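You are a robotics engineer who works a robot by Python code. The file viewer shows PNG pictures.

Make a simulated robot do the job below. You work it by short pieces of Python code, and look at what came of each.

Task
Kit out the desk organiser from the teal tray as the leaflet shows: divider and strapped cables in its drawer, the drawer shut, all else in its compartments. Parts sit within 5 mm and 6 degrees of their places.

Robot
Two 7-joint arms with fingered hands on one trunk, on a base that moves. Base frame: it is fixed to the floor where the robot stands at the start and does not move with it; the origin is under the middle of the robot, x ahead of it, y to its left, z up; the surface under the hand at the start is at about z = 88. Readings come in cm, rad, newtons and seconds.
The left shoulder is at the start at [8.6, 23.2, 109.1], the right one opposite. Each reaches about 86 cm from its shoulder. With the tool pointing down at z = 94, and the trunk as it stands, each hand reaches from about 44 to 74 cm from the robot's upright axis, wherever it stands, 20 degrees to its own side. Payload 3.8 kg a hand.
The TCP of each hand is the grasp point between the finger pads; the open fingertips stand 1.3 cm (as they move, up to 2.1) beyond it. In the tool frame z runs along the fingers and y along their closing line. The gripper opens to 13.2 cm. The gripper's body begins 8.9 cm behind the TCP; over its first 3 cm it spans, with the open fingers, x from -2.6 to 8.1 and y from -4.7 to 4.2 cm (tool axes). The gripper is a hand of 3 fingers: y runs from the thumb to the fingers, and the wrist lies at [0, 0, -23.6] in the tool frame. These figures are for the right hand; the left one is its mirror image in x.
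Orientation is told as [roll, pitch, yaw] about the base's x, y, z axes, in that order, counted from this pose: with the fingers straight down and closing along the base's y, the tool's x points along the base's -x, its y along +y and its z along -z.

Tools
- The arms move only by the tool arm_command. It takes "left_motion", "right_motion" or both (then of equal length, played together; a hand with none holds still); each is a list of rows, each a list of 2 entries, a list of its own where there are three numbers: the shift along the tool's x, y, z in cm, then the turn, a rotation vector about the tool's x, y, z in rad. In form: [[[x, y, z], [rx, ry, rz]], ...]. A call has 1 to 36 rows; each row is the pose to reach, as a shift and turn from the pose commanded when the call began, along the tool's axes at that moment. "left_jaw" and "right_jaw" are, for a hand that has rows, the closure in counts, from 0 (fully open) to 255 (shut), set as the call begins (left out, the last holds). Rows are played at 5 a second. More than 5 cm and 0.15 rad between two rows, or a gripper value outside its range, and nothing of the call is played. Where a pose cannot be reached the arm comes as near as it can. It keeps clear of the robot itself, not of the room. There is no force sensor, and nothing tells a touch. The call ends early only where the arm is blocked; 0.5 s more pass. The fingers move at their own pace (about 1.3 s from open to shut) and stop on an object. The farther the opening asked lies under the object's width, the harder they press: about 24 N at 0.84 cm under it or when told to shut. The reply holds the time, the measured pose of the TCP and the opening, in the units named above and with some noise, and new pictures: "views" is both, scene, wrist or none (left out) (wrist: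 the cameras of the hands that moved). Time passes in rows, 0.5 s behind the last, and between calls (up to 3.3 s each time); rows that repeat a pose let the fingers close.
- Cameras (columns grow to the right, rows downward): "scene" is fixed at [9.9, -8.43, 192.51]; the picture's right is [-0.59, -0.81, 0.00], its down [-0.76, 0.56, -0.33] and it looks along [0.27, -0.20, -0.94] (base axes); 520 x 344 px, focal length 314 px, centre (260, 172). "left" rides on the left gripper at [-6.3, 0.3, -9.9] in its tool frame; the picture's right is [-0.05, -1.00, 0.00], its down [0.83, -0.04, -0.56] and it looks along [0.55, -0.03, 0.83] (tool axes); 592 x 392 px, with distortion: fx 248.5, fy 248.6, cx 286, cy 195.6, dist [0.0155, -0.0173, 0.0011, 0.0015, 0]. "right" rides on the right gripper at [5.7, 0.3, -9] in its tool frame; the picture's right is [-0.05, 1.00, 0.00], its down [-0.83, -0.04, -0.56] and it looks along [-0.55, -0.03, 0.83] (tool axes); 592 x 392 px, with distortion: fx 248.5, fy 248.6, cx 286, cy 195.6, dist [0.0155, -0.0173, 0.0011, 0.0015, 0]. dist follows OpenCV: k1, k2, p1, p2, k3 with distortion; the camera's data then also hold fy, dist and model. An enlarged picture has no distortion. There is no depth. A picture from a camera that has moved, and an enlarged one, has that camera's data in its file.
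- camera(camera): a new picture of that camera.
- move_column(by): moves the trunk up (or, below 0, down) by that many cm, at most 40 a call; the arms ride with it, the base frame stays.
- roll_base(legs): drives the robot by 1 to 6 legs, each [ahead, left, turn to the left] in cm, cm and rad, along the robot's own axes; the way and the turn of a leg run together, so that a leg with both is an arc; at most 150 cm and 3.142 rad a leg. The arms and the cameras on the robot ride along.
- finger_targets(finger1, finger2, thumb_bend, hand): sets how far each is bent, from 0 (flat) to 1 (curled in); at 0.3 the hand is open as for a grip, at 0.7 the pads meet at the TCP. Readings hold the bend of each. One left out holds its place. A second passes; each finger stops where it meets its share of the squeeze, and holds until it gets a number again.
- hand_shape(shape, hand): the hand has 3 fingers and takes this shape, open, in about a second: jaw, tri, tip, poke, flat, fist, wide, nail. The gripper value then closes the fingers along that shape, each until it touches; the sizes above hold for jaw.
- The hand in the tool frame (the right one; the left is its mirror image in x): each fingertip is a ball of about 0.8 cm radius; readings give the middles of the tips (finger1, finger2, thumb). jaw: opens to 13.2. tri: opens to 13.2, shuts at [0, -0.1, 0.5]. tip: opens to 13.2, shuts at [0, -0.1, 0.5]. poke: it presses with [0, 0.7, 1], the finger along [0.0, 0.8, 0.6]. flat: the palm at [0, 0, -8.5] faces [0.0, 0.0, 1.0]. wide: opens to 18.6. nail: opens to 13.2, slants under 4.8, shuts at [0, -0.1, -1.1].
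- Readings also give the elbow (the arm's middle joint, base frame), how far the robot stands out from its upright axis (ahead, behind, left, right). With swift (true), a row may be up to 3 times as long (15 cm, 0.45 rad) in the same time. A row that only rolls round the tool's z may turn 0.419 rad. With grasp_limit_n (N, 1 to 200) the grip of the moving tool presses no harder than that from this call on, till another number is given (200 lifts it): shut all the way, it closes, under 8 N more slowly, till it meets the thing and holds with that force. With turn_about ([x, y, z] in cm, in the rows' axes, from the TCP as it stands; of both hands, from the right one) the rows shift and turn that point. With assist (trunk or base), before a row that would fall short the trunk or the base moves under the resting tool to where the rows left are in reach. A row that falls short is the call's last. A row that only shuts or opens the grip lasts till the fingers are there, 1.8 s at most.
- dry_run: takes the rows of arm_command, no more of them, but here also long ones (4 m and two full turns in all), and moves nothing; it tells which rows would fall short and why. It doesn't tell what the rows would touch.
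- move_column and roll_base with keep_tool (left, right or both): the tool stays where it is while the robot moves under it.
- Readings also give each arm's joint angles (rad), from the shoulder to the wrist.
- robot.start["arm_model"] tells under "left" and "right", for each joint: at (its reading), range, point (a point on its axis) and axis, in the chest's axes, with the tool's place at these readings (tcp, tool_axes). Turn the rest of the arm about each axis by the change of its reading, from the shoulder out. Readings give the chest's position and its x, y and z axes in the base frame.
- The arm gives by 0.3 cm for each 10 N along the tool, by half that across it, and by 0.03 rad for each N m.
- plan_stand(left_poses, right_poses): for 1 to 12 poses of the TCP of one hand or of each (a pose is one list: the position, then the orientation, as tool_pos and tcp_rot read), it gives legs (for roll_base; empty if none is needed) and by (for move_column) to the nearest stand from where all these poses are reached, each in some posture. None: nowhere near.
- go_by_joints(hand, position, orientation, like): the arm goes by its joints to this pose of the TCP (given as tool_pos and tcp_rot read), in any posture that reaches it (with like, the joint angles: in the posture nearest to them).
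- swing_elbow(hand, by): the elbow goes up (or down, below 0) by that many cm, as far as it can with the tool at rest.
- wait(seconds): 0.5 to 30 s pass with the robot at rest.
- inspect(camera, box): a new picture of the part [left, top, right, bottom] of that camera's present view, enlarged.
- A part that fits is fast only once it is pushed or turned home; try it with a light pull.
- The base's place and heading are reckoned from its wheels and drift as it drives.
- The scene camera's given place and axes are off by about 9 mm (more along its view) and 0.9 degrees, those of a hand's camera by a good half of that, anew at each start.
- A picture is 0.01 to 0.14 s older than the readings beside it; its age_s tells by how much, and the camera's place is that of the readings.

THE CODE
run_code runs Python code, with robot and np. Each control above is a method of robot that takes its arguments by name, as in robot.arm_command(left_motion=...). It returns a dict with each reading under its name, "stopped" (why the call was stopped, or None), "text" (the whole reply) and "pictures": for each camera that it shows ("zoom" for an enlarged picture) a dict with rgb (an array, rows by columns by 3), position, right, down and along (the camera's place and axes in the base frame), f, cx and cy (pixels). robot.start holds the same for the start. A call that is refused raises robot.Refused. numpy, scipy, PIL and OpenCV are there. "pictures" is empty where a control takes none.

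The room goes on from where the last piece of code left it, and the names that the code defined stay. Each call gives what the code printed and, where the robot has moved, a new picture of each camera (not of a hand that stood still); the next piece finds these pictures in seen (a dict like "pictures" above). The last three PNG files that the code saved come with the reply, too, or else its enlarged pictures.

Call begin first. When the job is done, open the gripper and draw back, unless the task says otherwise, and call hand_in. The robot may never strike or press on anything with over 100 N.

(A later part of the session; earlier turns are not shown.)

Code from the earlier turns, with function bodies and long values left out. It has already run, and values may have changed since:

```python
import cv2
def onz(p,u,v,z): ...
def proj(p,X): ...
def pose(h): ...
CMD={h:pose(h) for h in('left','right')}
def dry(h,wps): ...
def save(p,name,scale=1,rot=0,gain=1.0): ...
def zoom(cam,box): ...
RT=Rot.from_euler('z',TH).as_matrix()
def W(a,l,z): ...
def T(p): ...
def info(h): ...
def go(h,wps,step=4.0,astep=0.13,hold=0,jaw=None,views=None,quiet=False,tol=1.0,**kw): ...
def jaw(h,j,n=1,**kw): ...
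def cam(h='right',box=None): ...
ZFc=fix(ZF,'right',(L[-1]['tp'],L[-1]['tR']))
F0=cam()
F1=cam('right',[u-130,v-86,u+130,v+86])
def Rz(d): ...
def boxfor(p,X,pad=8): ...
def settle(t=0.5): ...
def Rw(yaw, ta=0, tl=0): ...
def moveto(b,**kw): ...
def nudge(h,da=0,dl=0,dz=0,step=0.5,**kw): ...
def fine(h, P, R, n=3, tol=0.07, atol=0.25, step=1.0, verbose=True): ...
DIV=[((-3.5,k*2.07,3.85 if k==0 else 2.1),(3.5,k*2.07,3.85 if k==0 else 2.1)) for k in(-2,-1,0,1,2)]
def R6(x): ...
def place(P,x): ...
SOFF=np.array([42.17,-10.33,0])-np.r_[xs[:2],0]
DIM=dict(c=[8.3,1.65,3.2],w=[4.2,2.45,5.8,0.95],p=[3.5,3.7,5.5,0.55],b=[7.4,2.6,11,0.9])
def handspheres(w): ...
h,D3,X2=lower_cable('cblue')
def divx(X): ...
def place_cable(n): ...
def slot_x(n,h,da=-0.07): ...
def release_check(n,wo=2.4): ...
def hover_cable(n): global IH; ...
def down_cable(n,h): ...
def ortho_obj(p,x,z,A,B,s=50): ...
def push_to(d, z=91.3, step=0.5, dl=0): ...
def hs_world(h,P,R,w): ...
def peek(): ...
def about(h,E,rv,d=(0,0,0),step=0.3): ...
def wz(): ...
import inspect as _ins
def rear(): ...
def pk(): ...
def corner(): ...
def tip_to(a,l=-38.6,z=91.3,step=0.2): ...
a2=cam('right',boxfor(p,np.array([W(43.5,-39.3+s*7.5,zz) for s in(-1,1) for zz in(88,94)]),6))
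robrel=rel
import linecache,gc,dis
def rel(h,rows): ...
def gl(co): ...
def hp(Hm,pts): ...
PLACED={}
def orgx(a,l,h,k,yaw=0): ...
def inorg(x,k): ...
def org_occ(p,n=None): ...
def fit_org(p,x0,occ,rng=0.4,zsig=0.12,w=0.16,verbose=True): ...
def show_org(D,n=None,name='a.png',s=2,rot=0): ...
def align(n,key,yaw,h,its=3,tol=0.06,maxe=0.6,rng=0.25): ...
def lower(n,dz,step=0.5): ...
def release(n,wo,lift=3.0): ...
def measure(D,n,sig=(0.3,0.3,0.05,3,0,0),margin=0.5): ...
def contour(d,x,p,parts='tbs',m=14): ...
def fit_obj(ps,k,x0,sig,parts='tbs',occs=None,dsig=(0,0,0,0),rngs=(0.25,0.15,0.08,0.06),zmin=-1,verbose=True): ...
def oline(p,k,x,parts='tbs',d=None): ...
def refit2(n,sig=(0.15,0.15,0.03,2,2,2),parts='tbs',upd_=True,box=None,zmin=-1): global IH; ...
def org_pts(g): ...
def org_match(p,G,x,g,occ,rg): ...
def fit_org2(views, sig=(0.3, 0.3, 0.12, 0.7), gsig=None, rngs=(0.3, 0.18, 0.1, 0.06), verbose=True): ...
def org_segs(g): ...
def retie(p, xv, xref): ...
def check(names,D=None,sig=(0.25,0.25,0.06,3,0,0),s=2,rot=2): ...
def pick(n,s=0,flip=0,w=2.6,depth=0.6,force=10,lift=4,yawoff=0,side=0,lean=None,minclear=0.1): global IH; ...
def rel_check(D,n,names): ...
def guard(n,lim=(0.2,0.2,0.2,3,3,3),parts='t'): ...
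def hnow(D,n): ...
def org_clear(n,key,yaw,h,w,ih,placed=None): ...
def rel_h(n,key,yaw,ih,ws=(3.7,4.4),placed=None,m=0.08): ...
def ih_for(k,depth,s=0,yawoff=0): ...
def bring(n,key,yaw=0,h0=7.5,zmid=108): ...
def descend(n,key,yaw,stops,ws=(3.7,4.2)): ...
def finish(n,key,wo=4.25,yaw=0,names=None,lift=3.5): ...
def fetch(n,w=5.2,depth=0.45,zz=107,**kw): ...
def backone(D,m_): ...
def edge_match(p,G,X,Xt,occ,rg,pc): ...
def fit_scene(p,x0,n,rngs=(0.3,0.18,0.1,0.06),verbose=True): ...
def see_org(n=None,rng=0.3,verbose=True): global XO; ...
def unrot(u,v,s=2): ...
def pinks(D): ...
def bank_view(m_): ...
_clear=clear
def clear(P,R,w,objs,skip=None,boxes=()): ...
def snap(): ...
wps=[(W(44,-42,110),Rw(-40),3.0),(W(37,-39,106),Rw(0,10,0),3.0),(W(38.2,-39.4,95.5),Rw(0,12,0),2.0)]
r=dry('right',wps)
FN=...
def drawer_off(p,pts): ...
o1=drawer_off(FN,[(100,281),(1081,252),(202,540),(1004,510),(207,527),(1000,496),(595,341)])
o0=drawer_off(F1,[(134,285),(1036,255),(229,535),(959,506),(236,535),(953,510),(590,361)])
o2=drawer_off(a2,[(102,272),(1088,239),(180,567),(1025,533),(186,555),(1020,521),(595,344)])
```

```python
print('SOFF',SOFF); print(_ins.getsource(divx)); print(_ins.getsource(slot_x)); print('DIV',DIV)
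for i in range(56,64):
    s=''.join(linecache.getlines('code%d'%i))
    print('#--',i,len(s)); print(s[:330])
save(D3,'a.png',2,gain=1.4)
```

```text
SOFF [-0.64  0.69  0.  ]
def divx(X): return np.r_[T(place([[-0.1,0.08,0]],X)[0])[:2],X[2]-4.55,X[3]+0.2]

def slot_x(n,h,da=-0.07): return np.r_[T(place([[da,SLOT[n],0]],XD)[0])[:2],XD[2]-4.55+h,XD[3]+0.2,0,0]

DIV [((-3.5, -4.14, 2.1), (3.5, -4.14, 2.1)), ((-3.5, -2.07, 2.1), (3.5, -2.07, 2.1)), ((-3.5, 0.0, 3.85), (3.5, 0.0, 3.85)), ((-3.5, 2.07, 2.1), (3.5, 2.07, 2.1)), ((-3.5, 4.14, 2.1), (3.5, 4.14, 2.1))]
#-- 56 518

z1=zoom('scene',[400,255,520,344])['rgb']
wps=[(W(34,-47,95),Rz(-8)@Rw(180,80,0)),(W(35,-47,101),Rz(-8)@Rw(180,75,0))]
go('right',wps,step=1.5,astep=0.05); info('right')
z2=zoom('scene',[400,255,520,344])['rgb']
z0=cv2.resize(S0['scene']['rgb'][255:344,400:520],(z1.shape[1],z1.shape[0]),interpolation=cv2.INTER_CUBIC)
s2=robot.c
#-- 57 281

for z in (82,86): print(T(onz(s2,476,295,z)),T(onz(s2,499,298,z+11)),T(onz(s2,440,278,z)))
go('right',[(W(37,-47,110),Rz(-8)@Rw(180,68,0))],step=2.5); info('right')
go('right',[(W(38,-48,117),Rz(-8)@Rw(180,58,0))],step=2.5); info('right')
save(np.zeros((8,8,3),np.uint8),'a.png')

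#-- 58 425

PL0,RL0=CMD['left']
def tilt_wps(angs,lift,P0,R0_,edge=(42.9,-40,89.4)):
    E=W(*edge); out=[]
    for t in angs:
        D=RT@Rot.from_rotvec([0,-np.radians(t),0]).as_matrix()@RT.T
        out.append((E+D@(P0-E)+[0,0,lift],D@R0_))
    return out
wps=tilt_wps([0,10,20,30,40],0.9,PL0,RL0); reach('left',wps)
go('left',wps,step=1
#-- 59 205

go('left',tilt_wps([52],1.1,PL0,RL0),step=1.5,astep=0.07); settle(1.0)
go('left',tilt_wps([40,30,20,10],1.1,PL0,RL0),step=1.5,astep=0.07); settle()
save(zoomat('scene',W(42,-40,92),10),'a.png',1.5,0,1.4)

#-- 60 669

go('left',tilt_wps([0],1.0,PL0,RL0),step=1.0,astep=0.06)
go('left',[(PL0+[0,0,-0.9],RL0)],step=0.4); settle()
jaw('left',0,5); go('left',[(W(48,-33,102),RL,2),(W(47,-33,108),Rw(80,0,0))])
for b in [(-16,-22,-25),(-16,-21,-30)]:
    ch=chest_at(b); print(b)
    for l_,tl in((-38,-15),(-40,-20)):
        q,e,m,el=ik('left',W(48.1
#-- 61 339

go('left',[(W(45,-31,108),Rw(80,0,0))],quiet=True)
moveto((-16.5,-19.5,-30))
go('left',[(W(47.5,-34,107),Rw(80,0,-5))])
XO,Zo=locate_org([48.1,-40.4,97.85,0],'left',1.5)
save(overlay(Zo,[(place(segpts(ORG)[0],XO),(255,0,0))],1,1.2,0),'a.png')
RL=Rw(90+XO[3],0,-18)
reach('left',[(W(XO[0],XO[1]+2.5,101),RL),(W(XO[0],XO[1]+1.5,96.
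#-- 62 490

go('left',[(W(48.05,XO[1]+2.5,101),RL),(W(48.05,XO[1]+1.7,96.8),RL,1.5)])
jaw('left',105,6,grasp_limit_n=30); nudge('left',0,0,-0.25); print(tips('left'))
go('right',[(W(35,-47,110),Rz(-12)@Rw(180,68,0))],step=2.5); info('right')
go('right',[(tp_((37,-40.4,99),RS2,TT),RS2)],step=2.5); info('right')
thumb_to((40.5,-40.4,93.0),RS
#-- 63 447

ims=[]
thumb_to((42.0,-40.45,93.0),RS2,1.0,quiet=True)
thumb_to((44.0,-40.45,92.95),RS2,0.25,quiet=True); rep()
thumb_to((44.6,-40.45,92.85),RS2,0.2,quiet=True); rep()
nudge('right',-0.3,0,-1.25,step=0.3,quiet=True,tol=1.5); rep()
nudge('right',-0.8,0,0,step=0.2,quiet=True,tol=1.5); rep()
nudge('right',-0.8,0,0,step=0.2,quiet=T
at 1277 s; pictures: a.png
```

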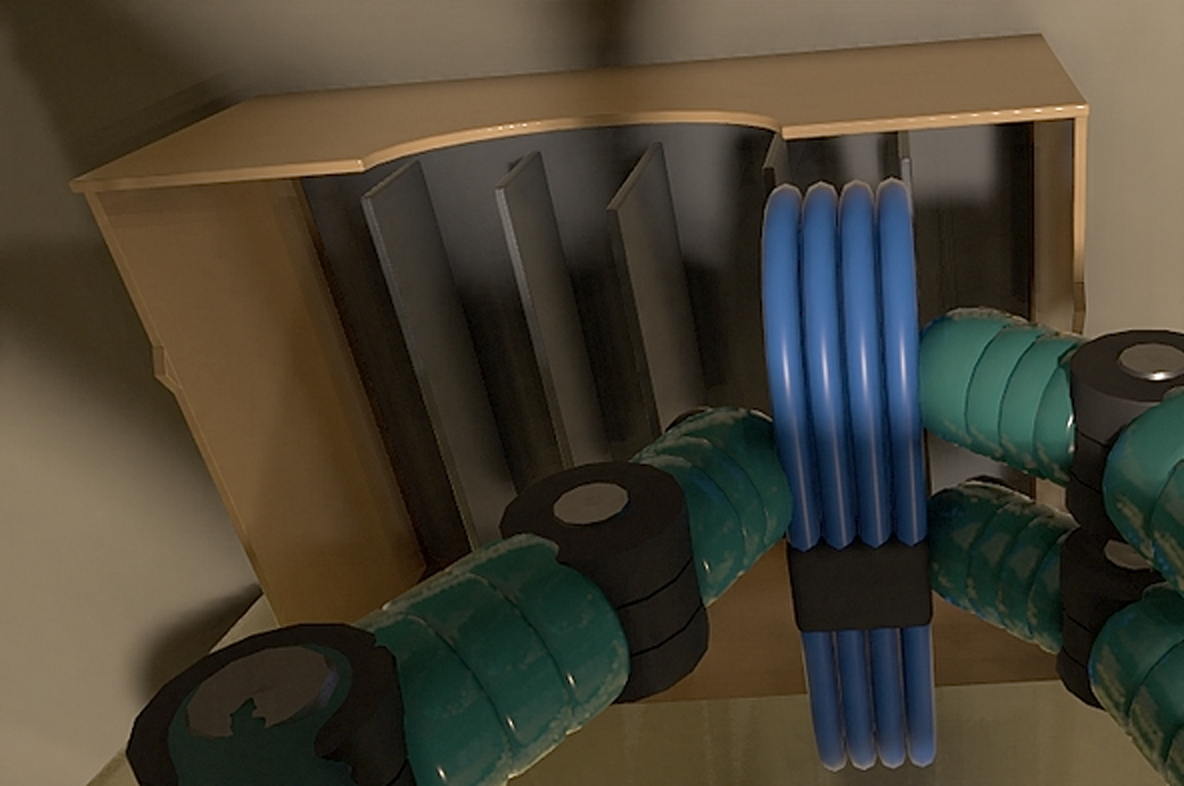

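```python
for q in (F1,ZFc,F0): print([k for k in q if k!='rgb'],T(q['position']),T(q['tp']) if 'tp' in q else None)
X_old=np.array([48.13,-40.08,97.85,-0.2]); X_now=np.array([49.45,-38.87,97.76,-0.7])
def same_view(q):
    Rr=RT@Rz(X_now[3]-X_old[3])@RT.T; pc=W(*X_now[:3])+Rr@(np.array(q['position'])-W(*X_old[:3]))
    c=cam(); off=c['tR'].T@(c['position']-c['tp']); R=Rr@q['tR']; P=pc-R@off; print('TCP',T(P)); return P,R
NV=[]
for q in (F1,ZFc):
    P,R=same_view(q)
    r=dry('right',[(P,R)])
    if 'every row' not in r['text'] or T(P)[0]>39.5 and T(P)[2]<103: print('skip'); continue
    go('right',[(P,R,2.0)],quiet=True); fine('right',P,R,verbose=False); info('right')
    p=cam(); Z=cam('right',boxfor(p,np.array([W(44,-38.9+s*7.5,zz) for s in(-1,1) for zz in(88,94)]),6)); NV.append(Z)
t=[]
for q,Z in zip((F1,ZFc),NV): t.append(np.hstack([np.rot90(q['rgb'][:392],2),np.rot90(Z['rgb'][:392],2)]))
save(np.vstack(t),'a.png',1.3,gain=1.5)
```

```text
['position', 'right', 'down', 'along', 'f', 'cx', 'cy', 'age_s', 'tp', 'tR'] [ 28.22 -40.03 102.88] [ 37.08 -40.52  93.32]
['position', 'right', 'down', 'along', 'f', 'cx', 'cy', 'age_s', 'tp', 'tR'] [ 26.94 -40.52 110.98] [ 37.98 -41.07 104.04]
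['position', 'right', 'down', 'along', 'f', 'cx', 'cy', 'fy', 'dist', 'model', 'age_s', 'tp', 'tR'] [ 28.22 -40.03 102.88] [ 37.08 -40.52  93.32]
TCP [ 38.39 -39.22  93.23]
every row is in reach
right fingertips at the last pose, as now bent (base frame): [[20.4, -44.6, 92.4], [22.6, -45.6, 92.9], [15.1, -58.5, 92.7]]
right T [ 38.41 -39.22  93.3 ] rpyT [  0.34 -10.03  -0.67] w 13.22 q [1.602, 2.435, -1.962, 2.166, 1.621, -0.974, -1.312] elb [  7.06 -42.71 128.19]
TCP [ 39.29 -39.77 103.95]
right hand would fall short: row 1 (row 1: joint 2 at its end (1 is at the shoulder); short by 4.3 cm and 0.105 rad; another posture of the arm reaches the last pose; with assist the robot looks for a place from which the rows are in reach)
right fingertips at the last pose, as now bent (base frame): [[21.2, -45.6, 102.9], [23.2, -46.5, 103.9], [15.8, -59.5, 103.5]]
skip
at 1281 s; pictures: scene, right, a.png
```

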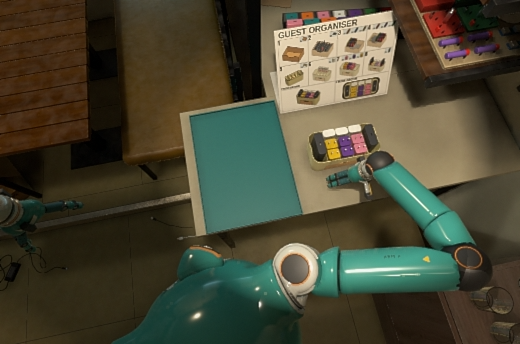

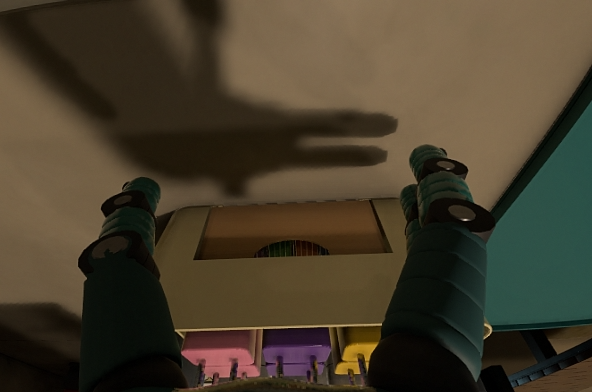

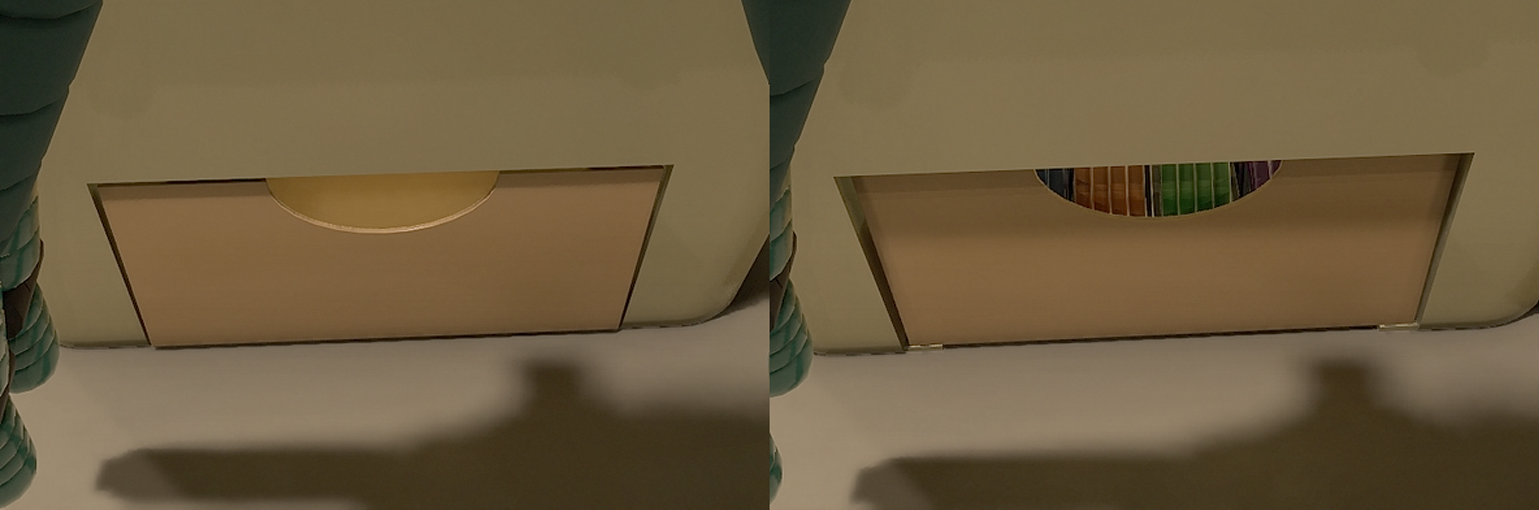

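```python
def face_ortho(p,X,s=120):
    l_,z_=np.meshgrid(np.arange(7.6,-7.6,-1/s),np.arange(-3.6,-10.2,-1/s)); a_=-5.58-0.055*z_
    uv=proj(p,place(np.stack([a_,l_,z_],-1).reshape(-1,3),X)).reshape(*l_.shape,2).astype(np.float32)
    return cv2.remap(p['rgb'],uv[...,0],uv[...,1],cv2.INTER_CUBIC)
I0=face_ortho(F1,X_old); I1=face_ortho(NV[0],X_now)
g0,g1=[cv2.GaussianBlur(np.log(i.astype(np.float32).sum(2)+10),(0,0),2) for i in (I0,I1)]
for nm,g_ in (('start',g0),('now',g1)):
    dy=np.abs(np.diff(g_,axis=0))
    for l_ in (7.1,5.0,3.5,0.6,-0.3,-3.5,-5.0,-7.1):
        c_=int((7.6-l_)*120); pr_=dy[:,c_-8:c_+8].mean(1); pk_=[i for i in range(3,len(pr_)-3) if pr_[i]==pr_[i-3:i+4].max() and pr_[i]>0.006]
        print(nm,l_,[(round(-3.6-i/120,2),round(float(np.diff(g_,axis=0)[i,c_-8:c_+8].mean())*100,1)) for i in pk_][:9])
save(np.vstack([I0,I1]),'a.png',0.85,gain=1.6)
```

```text
start 7.1 [(-9.06, -0.7), (-9.25, -4.4), (-9.38, -2.3), (-9.46, 6.8), (-9.57, 5.1), (-9.66, 1.3)]
start 5.0 [(-3.99, 1.6), (-4.08, -27.2), (-4.16, 12.6), (-4.3, 0.7), (-4.53, 4.7), (-9.36, -0.9), (-9.46, 1.2), (-9.55, -15.6), (-9.68, 17.3)]
start 3.5 [(-4.08, -42.4), (-4.15, 33.4), (-4.33, 0.6), (-4.54, 4.4), (-9.26, -0.6), (-9.34, -0.7), (-9.38, -0.7), (-9.45, 1.4), (-9.58, -14.4)]
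start 0.6 [(-4.08, -3.5), (-4.62, 0.7), (-5.49, -1.6), (-5.56, 5.4), (-5.72, -7.0), (-5.78, 2.5), (-9.18, -0.9), (-9.37, -1.3), (-9.46, 1.4)]
start -0.3 [(-4.08, -3.3), (-5.58, -2.0), (-5.65, 6.7), (-5.72, 2.1), (-5.79, -11.5), (-5.86, 2.2), (-9.13, -0.8), (-9.38, -1.1), (-9.47, 1.2)]
start -3.5 [(-4.1, -18.3), (-4.19, 9.1), (-4.28, -1.0), (-4.6, 3.7), (-8.96, -0.6), (-9.18, -0.7), (-9.43, -0.8), (-9.49, 1.9), (-9.58, -13.6)]
start -5.0 [(-4.04, 2.8), (-4.12, -39.9), (-4.17, 22.7), (-4.58, 3.5), (-4.72, 0.7), (-9.38, -1.4), (-9.47, 1.2), (-9.61, -21.1), (-9.72, 23.5)]
start -7.1 [(-9.04, -0.7), (-9.12, -0.9), (-9.32, -5.1), (-9.5, 0.1), (-9.62, 8.5)]
now 7.1 [(-9.1, -0.8), (-9.3, -4.5), (-9.42, -1.6), (-9.52, 5.6), (-9.62, 7.8), (-9.73, 0.6)]
now 5.0 [(-4.0, 1.9), (-4.07, -14.2), (-4.53, 1.9), (-4.72, 0.9), (-5.79, 0.8), (-9.01, -0.6), (-9.13, -1.0), (-9.21, -0.8), (-9.26, 1.8)]
now 3.5 [(-4.08, -13.4), (-4.53, 2.7), (-4.7, 0.9), (-5.58, 0.6), (-5.88, 0.8), (-9.14, -0.9), (-9.26, 2.1), (-9.35, -16.5), (-9.47, 15.9)]
now 0.6 [(-4.1, -9.7), (-4.48, -0.6), (-4.54, 0.1), (-4.71, 1.0), (-4.76, -0.9), (-4.91, -2.3), (-5.09, -0.4), (-5.3, 1.6), (-5.42, 7.1)]
now -0.3 [(-4.1, -28.6), (-4.16, 6.6), (-4.25, -0.9), (-4.33, -0.7), (-4.47, -2.1), (-4.53, 5.4), (-4.68, -1.4), (-4.74, 3.9), (-4.8, -3.7)]
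now -3.5 [(-4.06, 1.6), (-4.12, -14.5), (-4.3, 0.5), (-4.56, 2.9), (-4.71, -0.6), (-4.77, 1.1), (-5.39, -0.6), (-5.68, 0.7), (-5.84, 0.8)]
now -5.0 [(-4.07, 1.3), (-4.13, -17.9), (-4.18, 6.7), (-4.37, 0.9), (-4.59, 2.2), (-4.67, -0.7), (-4.77, 1.0), (-5.85, 0.7), (-5.92, 0.6)]
now -7.1 [(-9.2, -0.9), (-9.43, -4.2), (-9.54, 2.1), (-9.61, -4.7), (-9.68, 11.2), (-9.8, 0.8)]
at 1281 s; pictures: a.png
```

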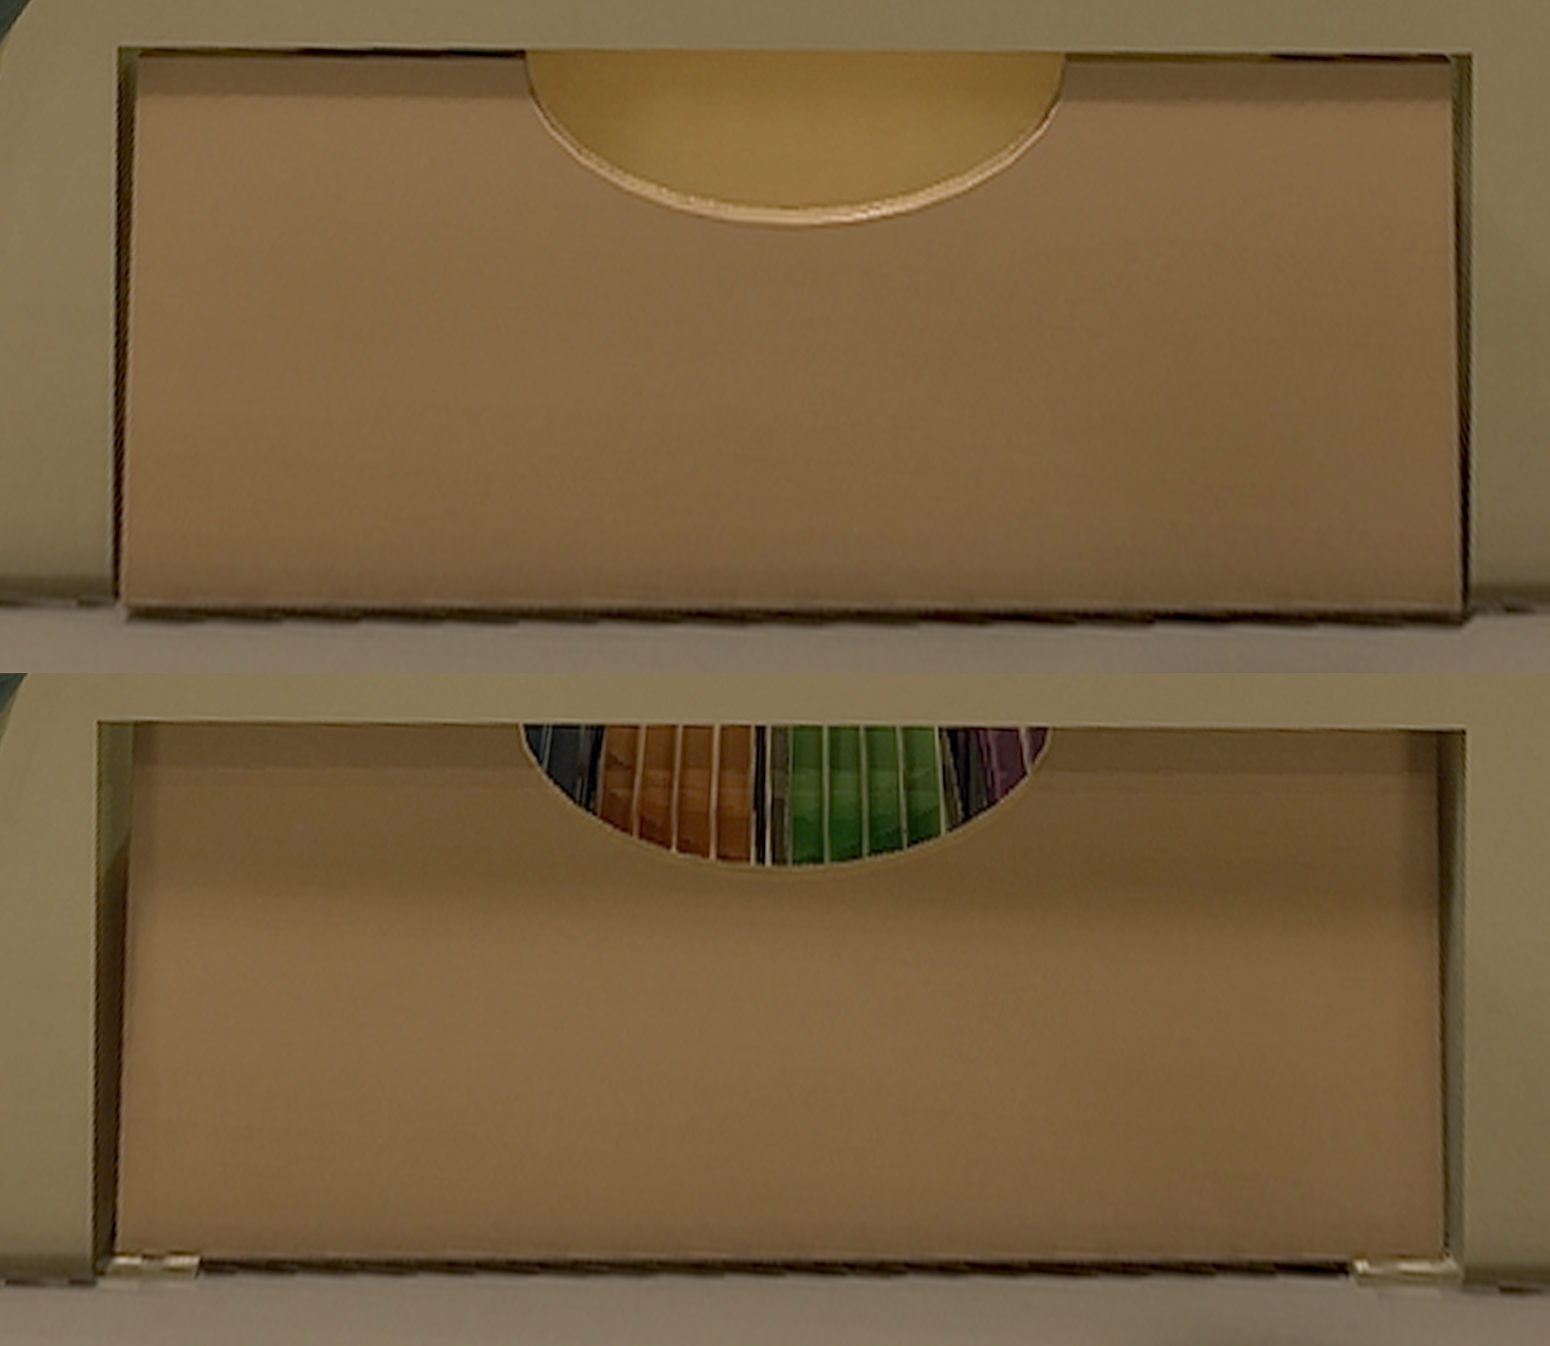

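```python
wps=[(W(39,-33,99),Rw(0,10,0),2.0),(W(39,-18,106),Rw(5),3.0),(robrel(42,-22,110),Rw(14),3.0)]
r=dry('right',wps); go('right',wps,quiet=True)
moveto((-1,1,0))
go('right',[(W(47,-25,109),Rw(0),3.0),(place([[1.5,3,8.5]],X_now)[0],Rw(0),3.0)],quiet=True); settle()
REFS=['pyellow2','wwhite1','wwhite2','wwhite3','ppink1','ppink2','ppurple1','ppurple2']
XO=X_now.copy(); D=see_org(None,0.8); D=check(['pyellow1','pyellow2','ppurple1'],sig=(0.25,0.25,0.02,3,0,0))
S=handspheres(0.0)
def push_pose(a_front,z,R,l=4.58):
    X=S[:,:3]@(RT.T@R).T; k=1+16   # ball of finger2
    X=X-X[k]; top=0.92-z; sel=np.abs(X[:,2]-np.clip(X[:,2],-9,top))<S[:,3]
    reach_=np.where(sel,X[:,0]+np.sqrt(np.maximum(S[:,3]**2-(X[:,2]-np.clip(X[:,2],-9,top))**2,0)),-9); j=reach_.argmax()
    return place([[a_front-reach_[j],l-X[j,1],z]],XO)[0]-R@S[k,:3],j,reach_[j]
def body_clear(P,R,skip):
    objs={k:orgx(v[0],v[1],0,k[0],v[2]) for k,v in PLACED.items() if k!=skip}
    return _clear(P,R,0.0,objs,None,{'front':(np.r_[T(place([[-5.51,0,-9]],XO)[0]),XO[3]],(0.18,21,9.12,0.05))})
for lean in (35,45,55):
    R=Rw(XO[3],lean,0)
    print(lean,[(z,int(push_pose(-4.8,z,R)[1]),body_clear(push_pose(-4.8,z,R)[0],R,'pyellow1')) for z in (0.9,1.1,1.25,1.4)])
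```

```text
every row is in reach
right fingertips at the last pose, as now bent (base frame): [[46.6, -14.3, 109.4], [49.0, -14.7, 109.4], [45.0, -29.1, 109.5]]
base [-1.27  0.12 -0.15] None
scene [ 49.08 -39.33  97.8   -0.79] inl 0.93 n 396
pyellow1 stands at [-3.47  4.52 -0.    0.15]
pyellow2 stands at [ 0.16  4.4   0.01 -0.98]
ppurple1 stands at [-3.37 -0.    0.   -1.9 ]
35 [(0.9, 17, (-0.02, 'front')), (1.1, 17, (0.18, 'front')), (1.25, 17, (0.28, 'front')), (1.4, 16, (0.26, 'front'))]
45 [(0.9, 17, (-0.02, 'front')), (1.1, 17, (0.13, 'front')), (1.25, 16, (0.1, 'front')), (1.4, 16, (0.09, 'front'))]
55 [(0.9, 16, (-0.06, 'front')), (1.1, 16, (-0.06, 'front')), (1.25, 16, (-0.06, 'front')), (1.4, 16, (-0.1, 'front'))]
at 1291 s; pictures: scene, right, left, a.png
```

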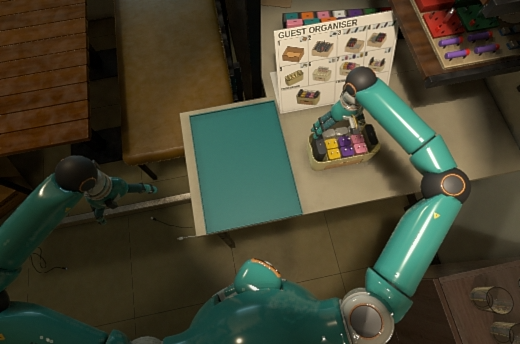

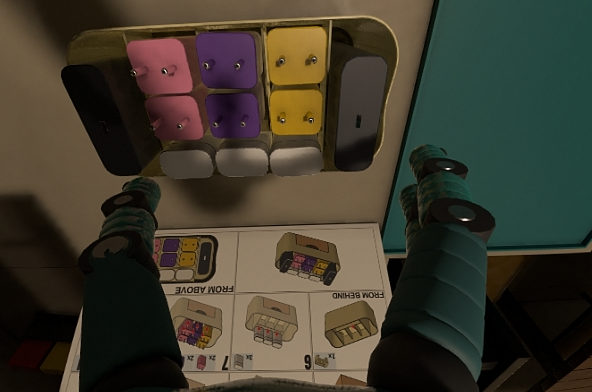

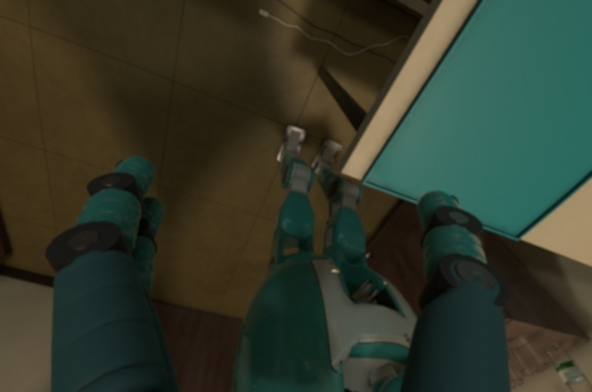

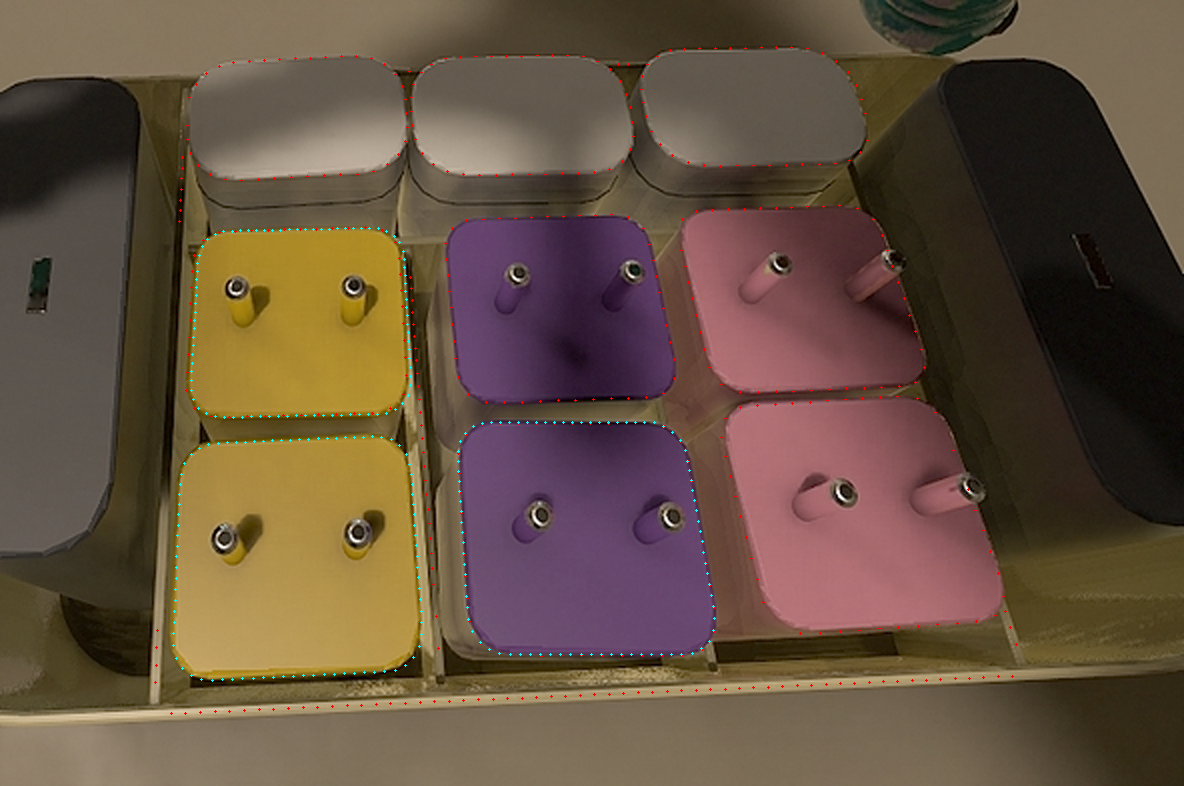

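```python
R=Rw(XO[3],35,0); zz=1.22
P0_=push_pose(-7.5,zz,R,4.52)[0]
wps=[(place([[-7,3.5,9]],XO)[0],Rw(XO[3],15,0),2.0),(P0_+[0,0,3],R,2.0),(P0_,R,1.0)]
r=dry('right',wps); assert 'every row' in r['text']
go('right',wps[:1],jaw=255,grasp_limit_n=10,hold=4,quiet=True); go('right',wps[1:],quiet=True)
fine('right',push_pose(-5.9,zz,R,4.52)[0],R,tol=0.08,atol=0.5)
p=robot.camera(camera='scene')['pictures']['scene']; u,v=proj(p,place([[-2,4,1]],XO)[0])[0]; ZB=[u-26,v-17,u+26,v+17]
t=[]; t2=[]
def look():
    settle(); t.append(zoom('scene',ZB)['rgb']); c=cam('right',[180,110,400,256]); t2.append(np.rot90(c['rgb'][:392],2)); print(T(pose('right')[0]-push_pose(-5.12,zz,R,4.52)[0]))
look()
nudge('right',0.55,0,0,step=0.1,quiet=True); look()
save(np.hstack(t),'a.png',1.3); save(np.hstack(t2),'b.png',1.3,gain=1.4)
```

```text
every row is in reach
right fingertips at the last pose, as now bent (base frame): [[23.5, -42.0, 97.7], [25.3, -42.9, 99.1], [17.9, -55.8, 98.4]]
fine [ 41.21 -35.58  98.7 ] res [0.02 0.09 0.04] [-0.15 -0.11 -0.04] it 2
[-0.78 -0.06 -0.12]
[-0.34 -0.1  -0.  ]
at 1303 s; pictures: scene, right, a.png, b.png
```

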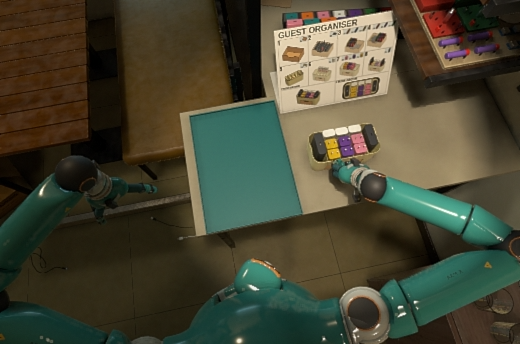

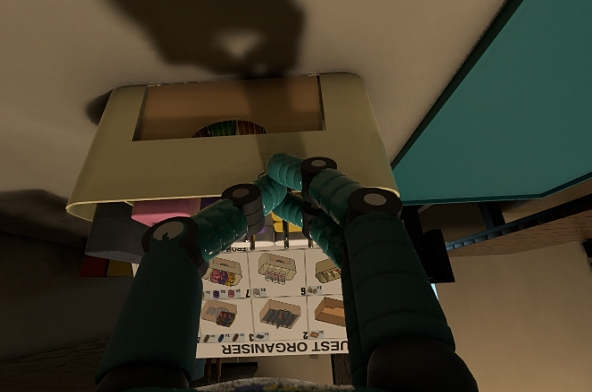

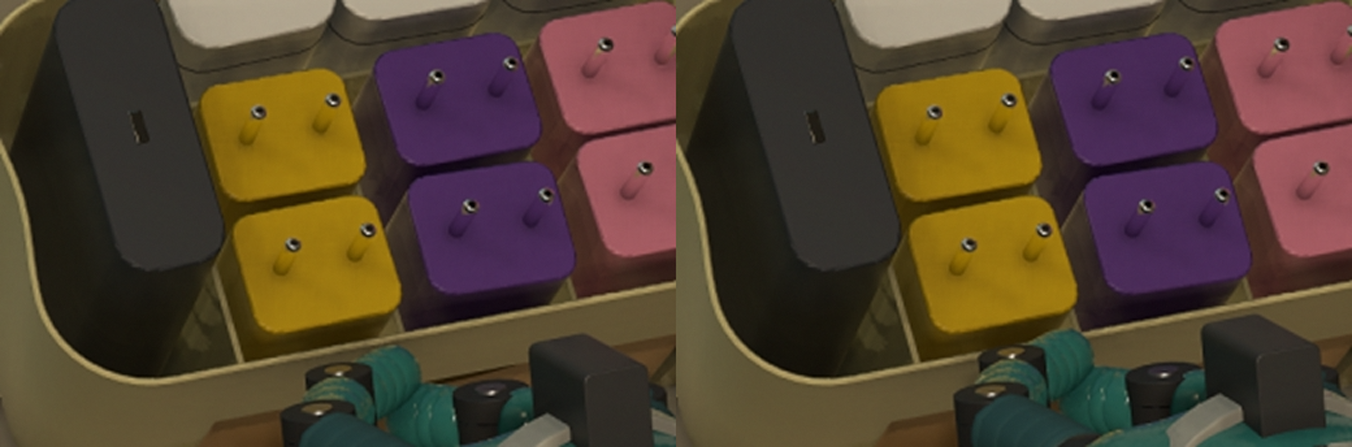

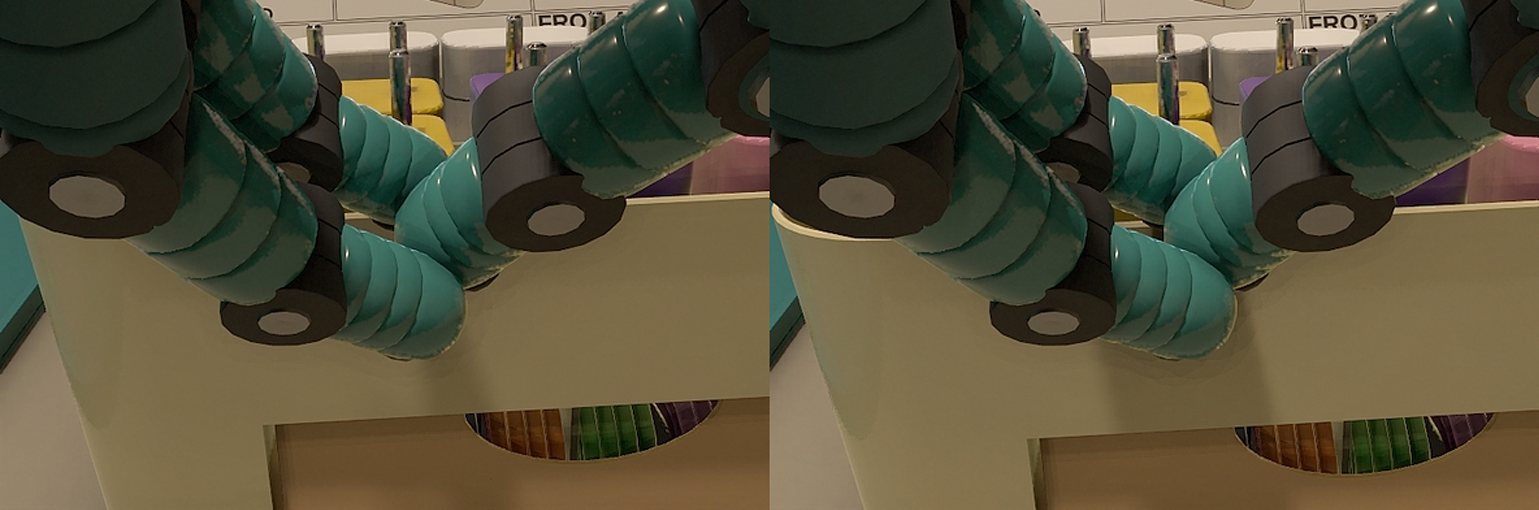

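```python
ref=t[0].astype(np.float32)
def track(im,cx,cy,w=45,h=28):
    tpl=ref[cy-h:cy+h,cx-w:cx+w]; sr=im.astype(np.float32)[cy-h-22:cy+h+22,cx-w-22:cx+w+22]; m=cv2.matchTemplate(sr,tpl,cv2.TM_CCOEFF_NORMED); y,x=np.unravel_index(m.argmax(),m.shape)
    dy=(m[y-1,x]-m[y+1,x])/(2*(m[y-1,x]-2*m[y,x]+m[y+1,x])); dx=(m[y,x-1]-m[y,x+1])/(2*(m[y,x-1]-2*m[y,x]+m[y,x+1]))
    return np.array([-(y+dy-22),-(x+dx-22)])/29.5
for i in range(8):
    nudge('right',0.12,0,0,step=0.06,quiet=True); settle(); im=zoom('scene',ZB)['rgb']
    d1,d2,d3=track(im,250,185),track(im,222,85),track(im,108,100,30,40)
    print(i,T(pose('right')[0]-push_pose(-5.12,zz,R,4.52)[0]),'front',d1,'back',d2,'bank',d3)
    if d1[0]>0.24 or np.abs(d3).max()>0.05: break
t=[t[0],im]
nudge('right',-1.2,0,0.2,step=0.2,quiet=True); settle(); im=zoom('scene',ZB)['rgb']; print('after',track(im,250,185),track(im,222,85),track(im,108,100,30,40)); t.append(im)
save(np.hstack(t),'a.png',1.0)
```

```text
0 [-0.09 -0.06 -0.01] front [ 0. -0.] back [0. 0.] bank [0. 0.]
1 [-0.07 -0.2   0.07] front [ 0. -0.] back [0. 0.] bank [0. 0.]
2 [ 0.02 -0.13 -0.02] front [0.07 0.02] back [0. 0.] bank [ 0. -0.]
3 [ 0.23 -0.15 -0.03] front [0.12 0.04] back [ 0. -0.] bank [0. 0.]
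4 [ 0.27 -0.02  0.13] front [0.19 0.04] back [0. 0.] bank [-0.  0.]
5 [ 0.44 -0.15  0.03] front [0.29 0.05] back [0.11 0.  ] bank [-0.  0.]
after [0.29 0.04] [0.11 0.01] [-0.  0.]
at 1312 s; pictures: scene, right, a.png
```

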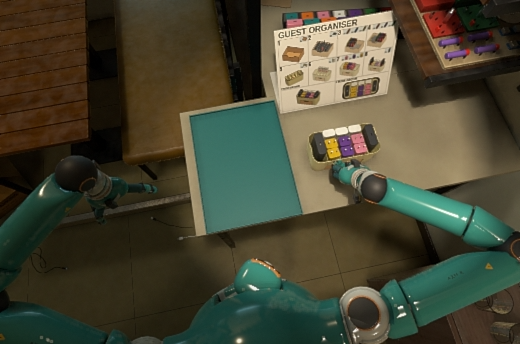

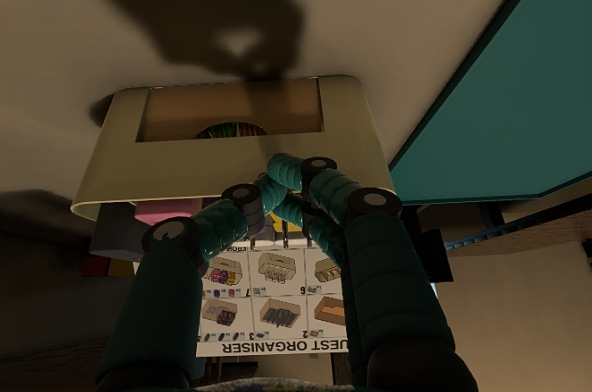

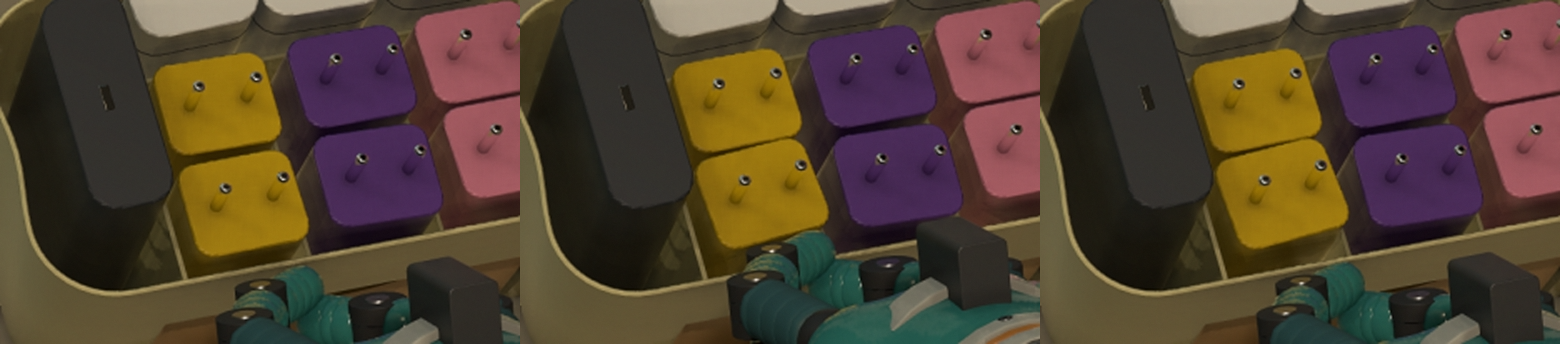

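```python
print(T(CMD['right'][0]))
r=nudge('right',-1.0,0,3.0,step=1.0)
r=go('right',[(place([[-7,3.5,9]],XO)[0],Rw(XO[3],15,0))],step=2)
r=jaw('right',0,3)
r=go('right',[(place([[1.5,3,8.5]],XO)[0],Rw(0))],step=2,hold=2)
PLACED['pyellow1']=(-3.18,4.56,3); PLACED['pyellow2']=(0.27,4.42,0)
if isinstance(REFS,list): REFS.remove('pyellow2')
else: REFS.pop('pyellow2')
D=check(['pyellow1','pyellow2'])
print(XO)
```

```text
[ 41.2  -35.51  98.95]
right T [ 40.31 -35.55 101.96] rpyT [  0.8  -34.84  -1.07] err [ 0.11 -0.03  0.01] w 0.0
right T [ 42.15 -35.85 106.83] rpyT [  0.29 -15.58  -0.9 ] err [ 0.02 -0.12  0.02] w 0.0
right T [ 42.16 -35.84 106.81] rpyT [  0.29 -15.58  -0.9 ] err [ 0.03 -0.12  0.  ] w 13.14
right T [ 50.71 -36.4  106.37] rpyT [-0.06 -0.34 -0.27] err [ 0.09 -0.05  0.06] w 13.14
pyellow1 stands at [-3.11  4.49 -0.03  4.7 ]
pyellow2 stands at [0.27 4.39 0.04 0.46]
[ 49.14 -39.24  97.82  -0.78]
at 1319 s; pictures: scene, right, a.png
```

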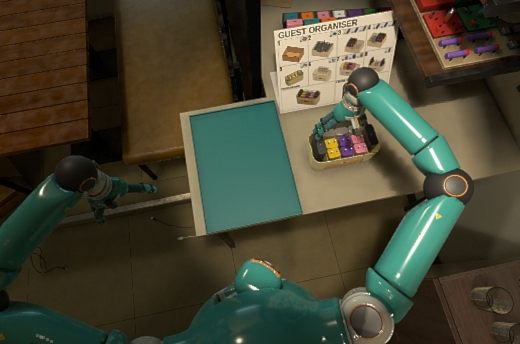

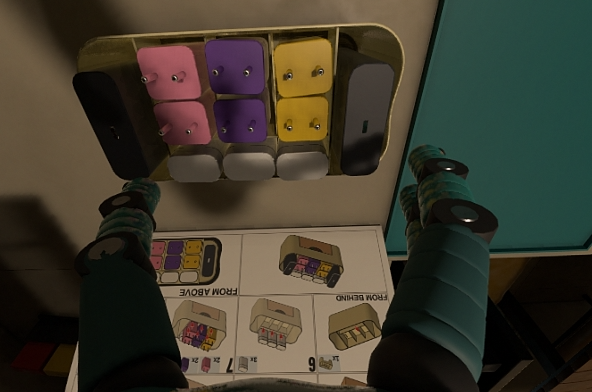

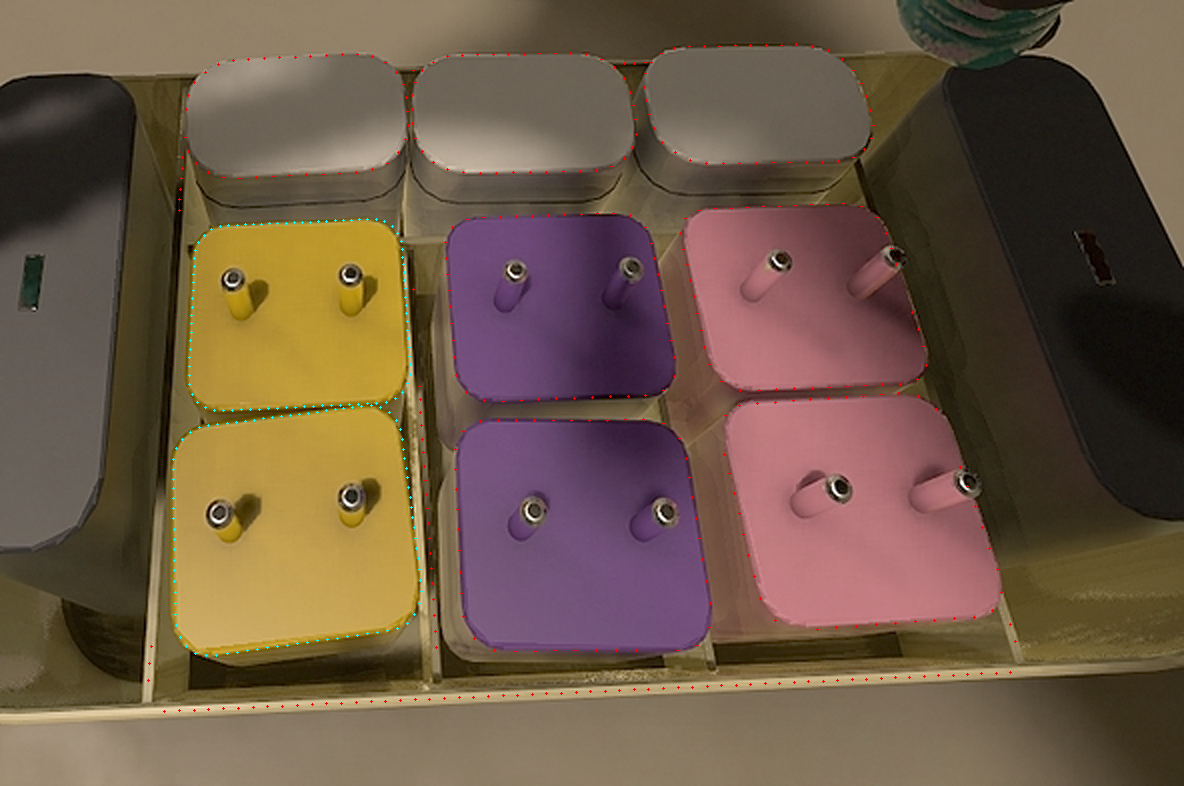

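```python
print(DIM['p'], ZB, S.shape)
v=PLACED['pyellow1']; print(v)
for yaw in (0,-10,10):
  for lean in (35,45):
    R=Rw(XO[3]+yaw,lean,0)
    for l in (5.3,5.6):
        af=v[0]-DIM['p'][0]/2+np.tan(np.radians(v[2]))*-(l-v[1])
        P,j,re=push_pose(af,1.22,R,l)
        X=S[:,:3]@(RT.T@R).T+T(P); Xo=(X-XO[:3])@R6(XO)
        print(yaw,lean,l,'af %.2f'%af,T(P),j,round(re,2),body_clear(P,R,'pyellow1'))
R=Rw(XO[3],35,0); P,j,re=push_pose(af,1.22,R,5.5)
X=S[:,:3]@(RT.T@R).T+T(P); Xo=(X-XO[:3])@R6(XO)
for i in np.argsort(Xo[:,2])[:14]: print(i,Xo[i],S[i,3])
```

```text
[3.3, 3.82, 4.87, 0.55] [np.float64(309.6738915257135), np.float64(133.62043736269345), np.float64(361.6738915257135), np.float64(167.62043736269345)] (48, 4)
(np.float64(-3.107499896725623), np.float64(4.494329708379777), np.float64(4.703136687075071))
0 35 5.3 af -4.82 [ 42.37 -34.66  98.75] 17 0.74 (0.3, 'front')
0 35 5.6 af -4.85 [ 42.35 -34.36  98.75] 17 0.74 (0.3, 'front')
0 45 5.3 af -4.82 [ 42.44 -34.32  98.53] 16 0.75 (0.12, 'front')
0 45 5.6 af -4.85 [ 42.42 -34.02  98.53] 16 0.75 (0.14, 'front')
-10 35 5.3 af -4.82 [ 42.27 -34.44  98.68] 17 0.74 (0.26, 'front')
-10 35 5.6 af -4.85 [ 42.25 -34.14  98.68] 17 0.74 (0.26, 'front')
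-10 45 5.3 af -4.82 [ 42.36 -34.44  98.45] 17 0.74 (0.27, 'front')
-10 45 5.6 af -4.85 [ 42.34 -34.14  98.45] 17 0.74 (0.29, 'front')
10 35 5.3 af -4.82 [ 42.5  -34.86  98.84] 17 0.74 (0.14, 'front')
10 35 5.6 af -4.85 [ 42.48 -34.56  98.84] 17 0.74 (0.16, 'front')
10 45 5.3 af -4.82 [ 42.51 -34.52  98.64] 16 0.79 (-0.0, 'front')
10 45 5.6 af -4.85 [ 42.49 -34.22  98.64] 16 0.79 (0.02, 'front')
0 [-7.25  5.17 -0.59] 0.38
1 [-7.56  5.51 -0.16] 0.8
2 [-7.75  5.82  0.12] 0.8360000000000001
32 [-6.31  4.17  0.16] 0.38
3 [-7.95  6.14  0.4 ] 0.872
33 [-6.65  3.9   0.64] 0.8
4 [-8.14  6.45  0.68] 0.908
16 [-5.29  5.16  0.79] 0.38
34 [-6.86  3.63  0.94] 0.8360000000000001
5 [-8.34  6.76  0.96] 0.944
17 [-5.59  5.5   1.22] 0.8
6 [-8.53  7.08  1.24] 0.98
35 [-7.08  3.37  1.24] 0.872
18 [-5.79  5.81  1.5 ] 0.8360000000000001
at 1319 s; pictures: none, as the robot has not moved
```

```python
res=[]
for yaw in (-30,-20,-10,0,10):
  for lean in (20,28,35,42):
    for tl in (-20,-10,0,10,20):
        R=Rw(XO[3]+yaw,lean,tl)
        P,j,re=push_pose(-4.85+0.2,1.22,R,5.55)
        c=body_clear(P,R,'pyellow1')
        X=S[:,:3]@(RT.T@R).T+T(P); Xo=(X-XO[:3])@R6(XO)
        dz=Xo[:,2]-np.clip(Xo[:,2],-9,0.92); rr=np.where(np.abs(dz)<S[:,3],Xo[:,0]+np.sqrt(np.maximum(S[:,3]**2-dz**2,0)),-99); oth=np.max(np.delete(rr,[16,17,18]))
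        res.append((c[0],c[1],yaw,lean,tl,j,round(oth,2)))
res.sort(key=lambda t:-t[0])
for t in res[:15]: print(t)
```

```text
(0.3, 'front', -30, 20, -20, np.int64(17), np.float64(-5.0))
(0.3, 'front', -30, 28, -20, np.int64(17), np.float64(-5.11))
(0.3, 'front', -30, 35, -20, np.int64(17), np.float64(-5.17))
(0.3, 'front', -30, 42, -20, np.int64(17), np.float64(-5.21))
(0.3, 'front', -30, 42, -10, np.int64(17), np.float64(-6.01))
(0.3, 'front', -20, 20, -20, np.int64(17), np.float64(-4.98))
(0.3, 'front', -20, 28, -20, np.int64(17), np.float64(-5.05))
(0.3, 'front', -20, 35, -20, np.int64(17), np.float64(-5.1))
(0.3, 'front', -20, 35, -10, np.int64(17), np.float64(-6.1))
(0.3, 'front', -20, 42, -20, np.int64(17), np.float64(-5.13))
(0.3, 'front', -20, 42, -10, np.int64(17), np.float64(-5.45))
(0.3, 'front', -10, 20, -20, np.int64(17), np.float64(-5.0))
(0.3, 'front', -10, 28, -20, np.int64(17), np.float64(-5.05))
(0.3, 'front', -10, 28, -10, np.int64(17), np.float64(-5.35))
(0.3, 'front', -10, 35, -20, np.int64(17), np.float64(-5.08))
at 1319 s; pictures: none, as the robot has not moved
```

```python
R=Rw(XO[3]-20,35,-10)
Pc,j,re=push_pose(-4.85,1.22,R,5.55)
print(T(Pc),j)
r=go('right',[(place([[-7,3.5,9]],XO)[0],Rw(XO[3],15,0))],step=2)
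r=jaw('right',255,3)
r=go('right',[(Pc+W(-1.5,0,5),R)],step=2)
print(r['right']['elbow'] if 'right' in r and isinstance(r['right'],dict) and 'elbow' in r['right'] else [k for k in r])
for dz in (4,3,2,1,0): print(dz,body_clear(Pc+W(-0.6-0.2*dz,0,dz),R,'none'))
```

```text
[ 42.17 -33.94  98.69] 17
right T [ 42.24 -35.66 106.78] rpyT [  0.06 -15.36  -0.67] err [ 0.05 -0.01 -0.04] w 13.14
right T [ 42.26 -35.65 106.78] rpyT [  0.17 -15.3   -0.55] err [ 0.07 -0.   -0.04] w 0.0
right T [ 40.74 -34.08 103.67] rpyT [  3.55 -36.67 -22.21] err [ 0.07 -0.14 -0.02] w 0.0
['stopped', 'text', 'clock', 'left_tool_pos', 'left_tcp_rot', 'left_gripper_width', 'left_shape', 'left_bend', 'left_fingertips', 'left_joint angles', 'left_elbow', 'right_tool_pos', 'right_tcp_rot', 'right_gripper_width', 'right_shape', 'right_bend', 'right_fingertips', 'right_joint angles', 'right_elbow', "right joints allow a turn about the tool's z of", 'trunk travel left (down, up)', 'robot x, y, heading', 'stands out', 'chest position', 'chest axes', 'pictures']
4 (3.53, 'pyellow1')
3 (2.88, 'pyellow1')
2 (2.07, 'pyellow1')
1 (1.22, 'pyellow1')
0 (0.39, 'front')
at 1327 s; pictures: scene, right
```

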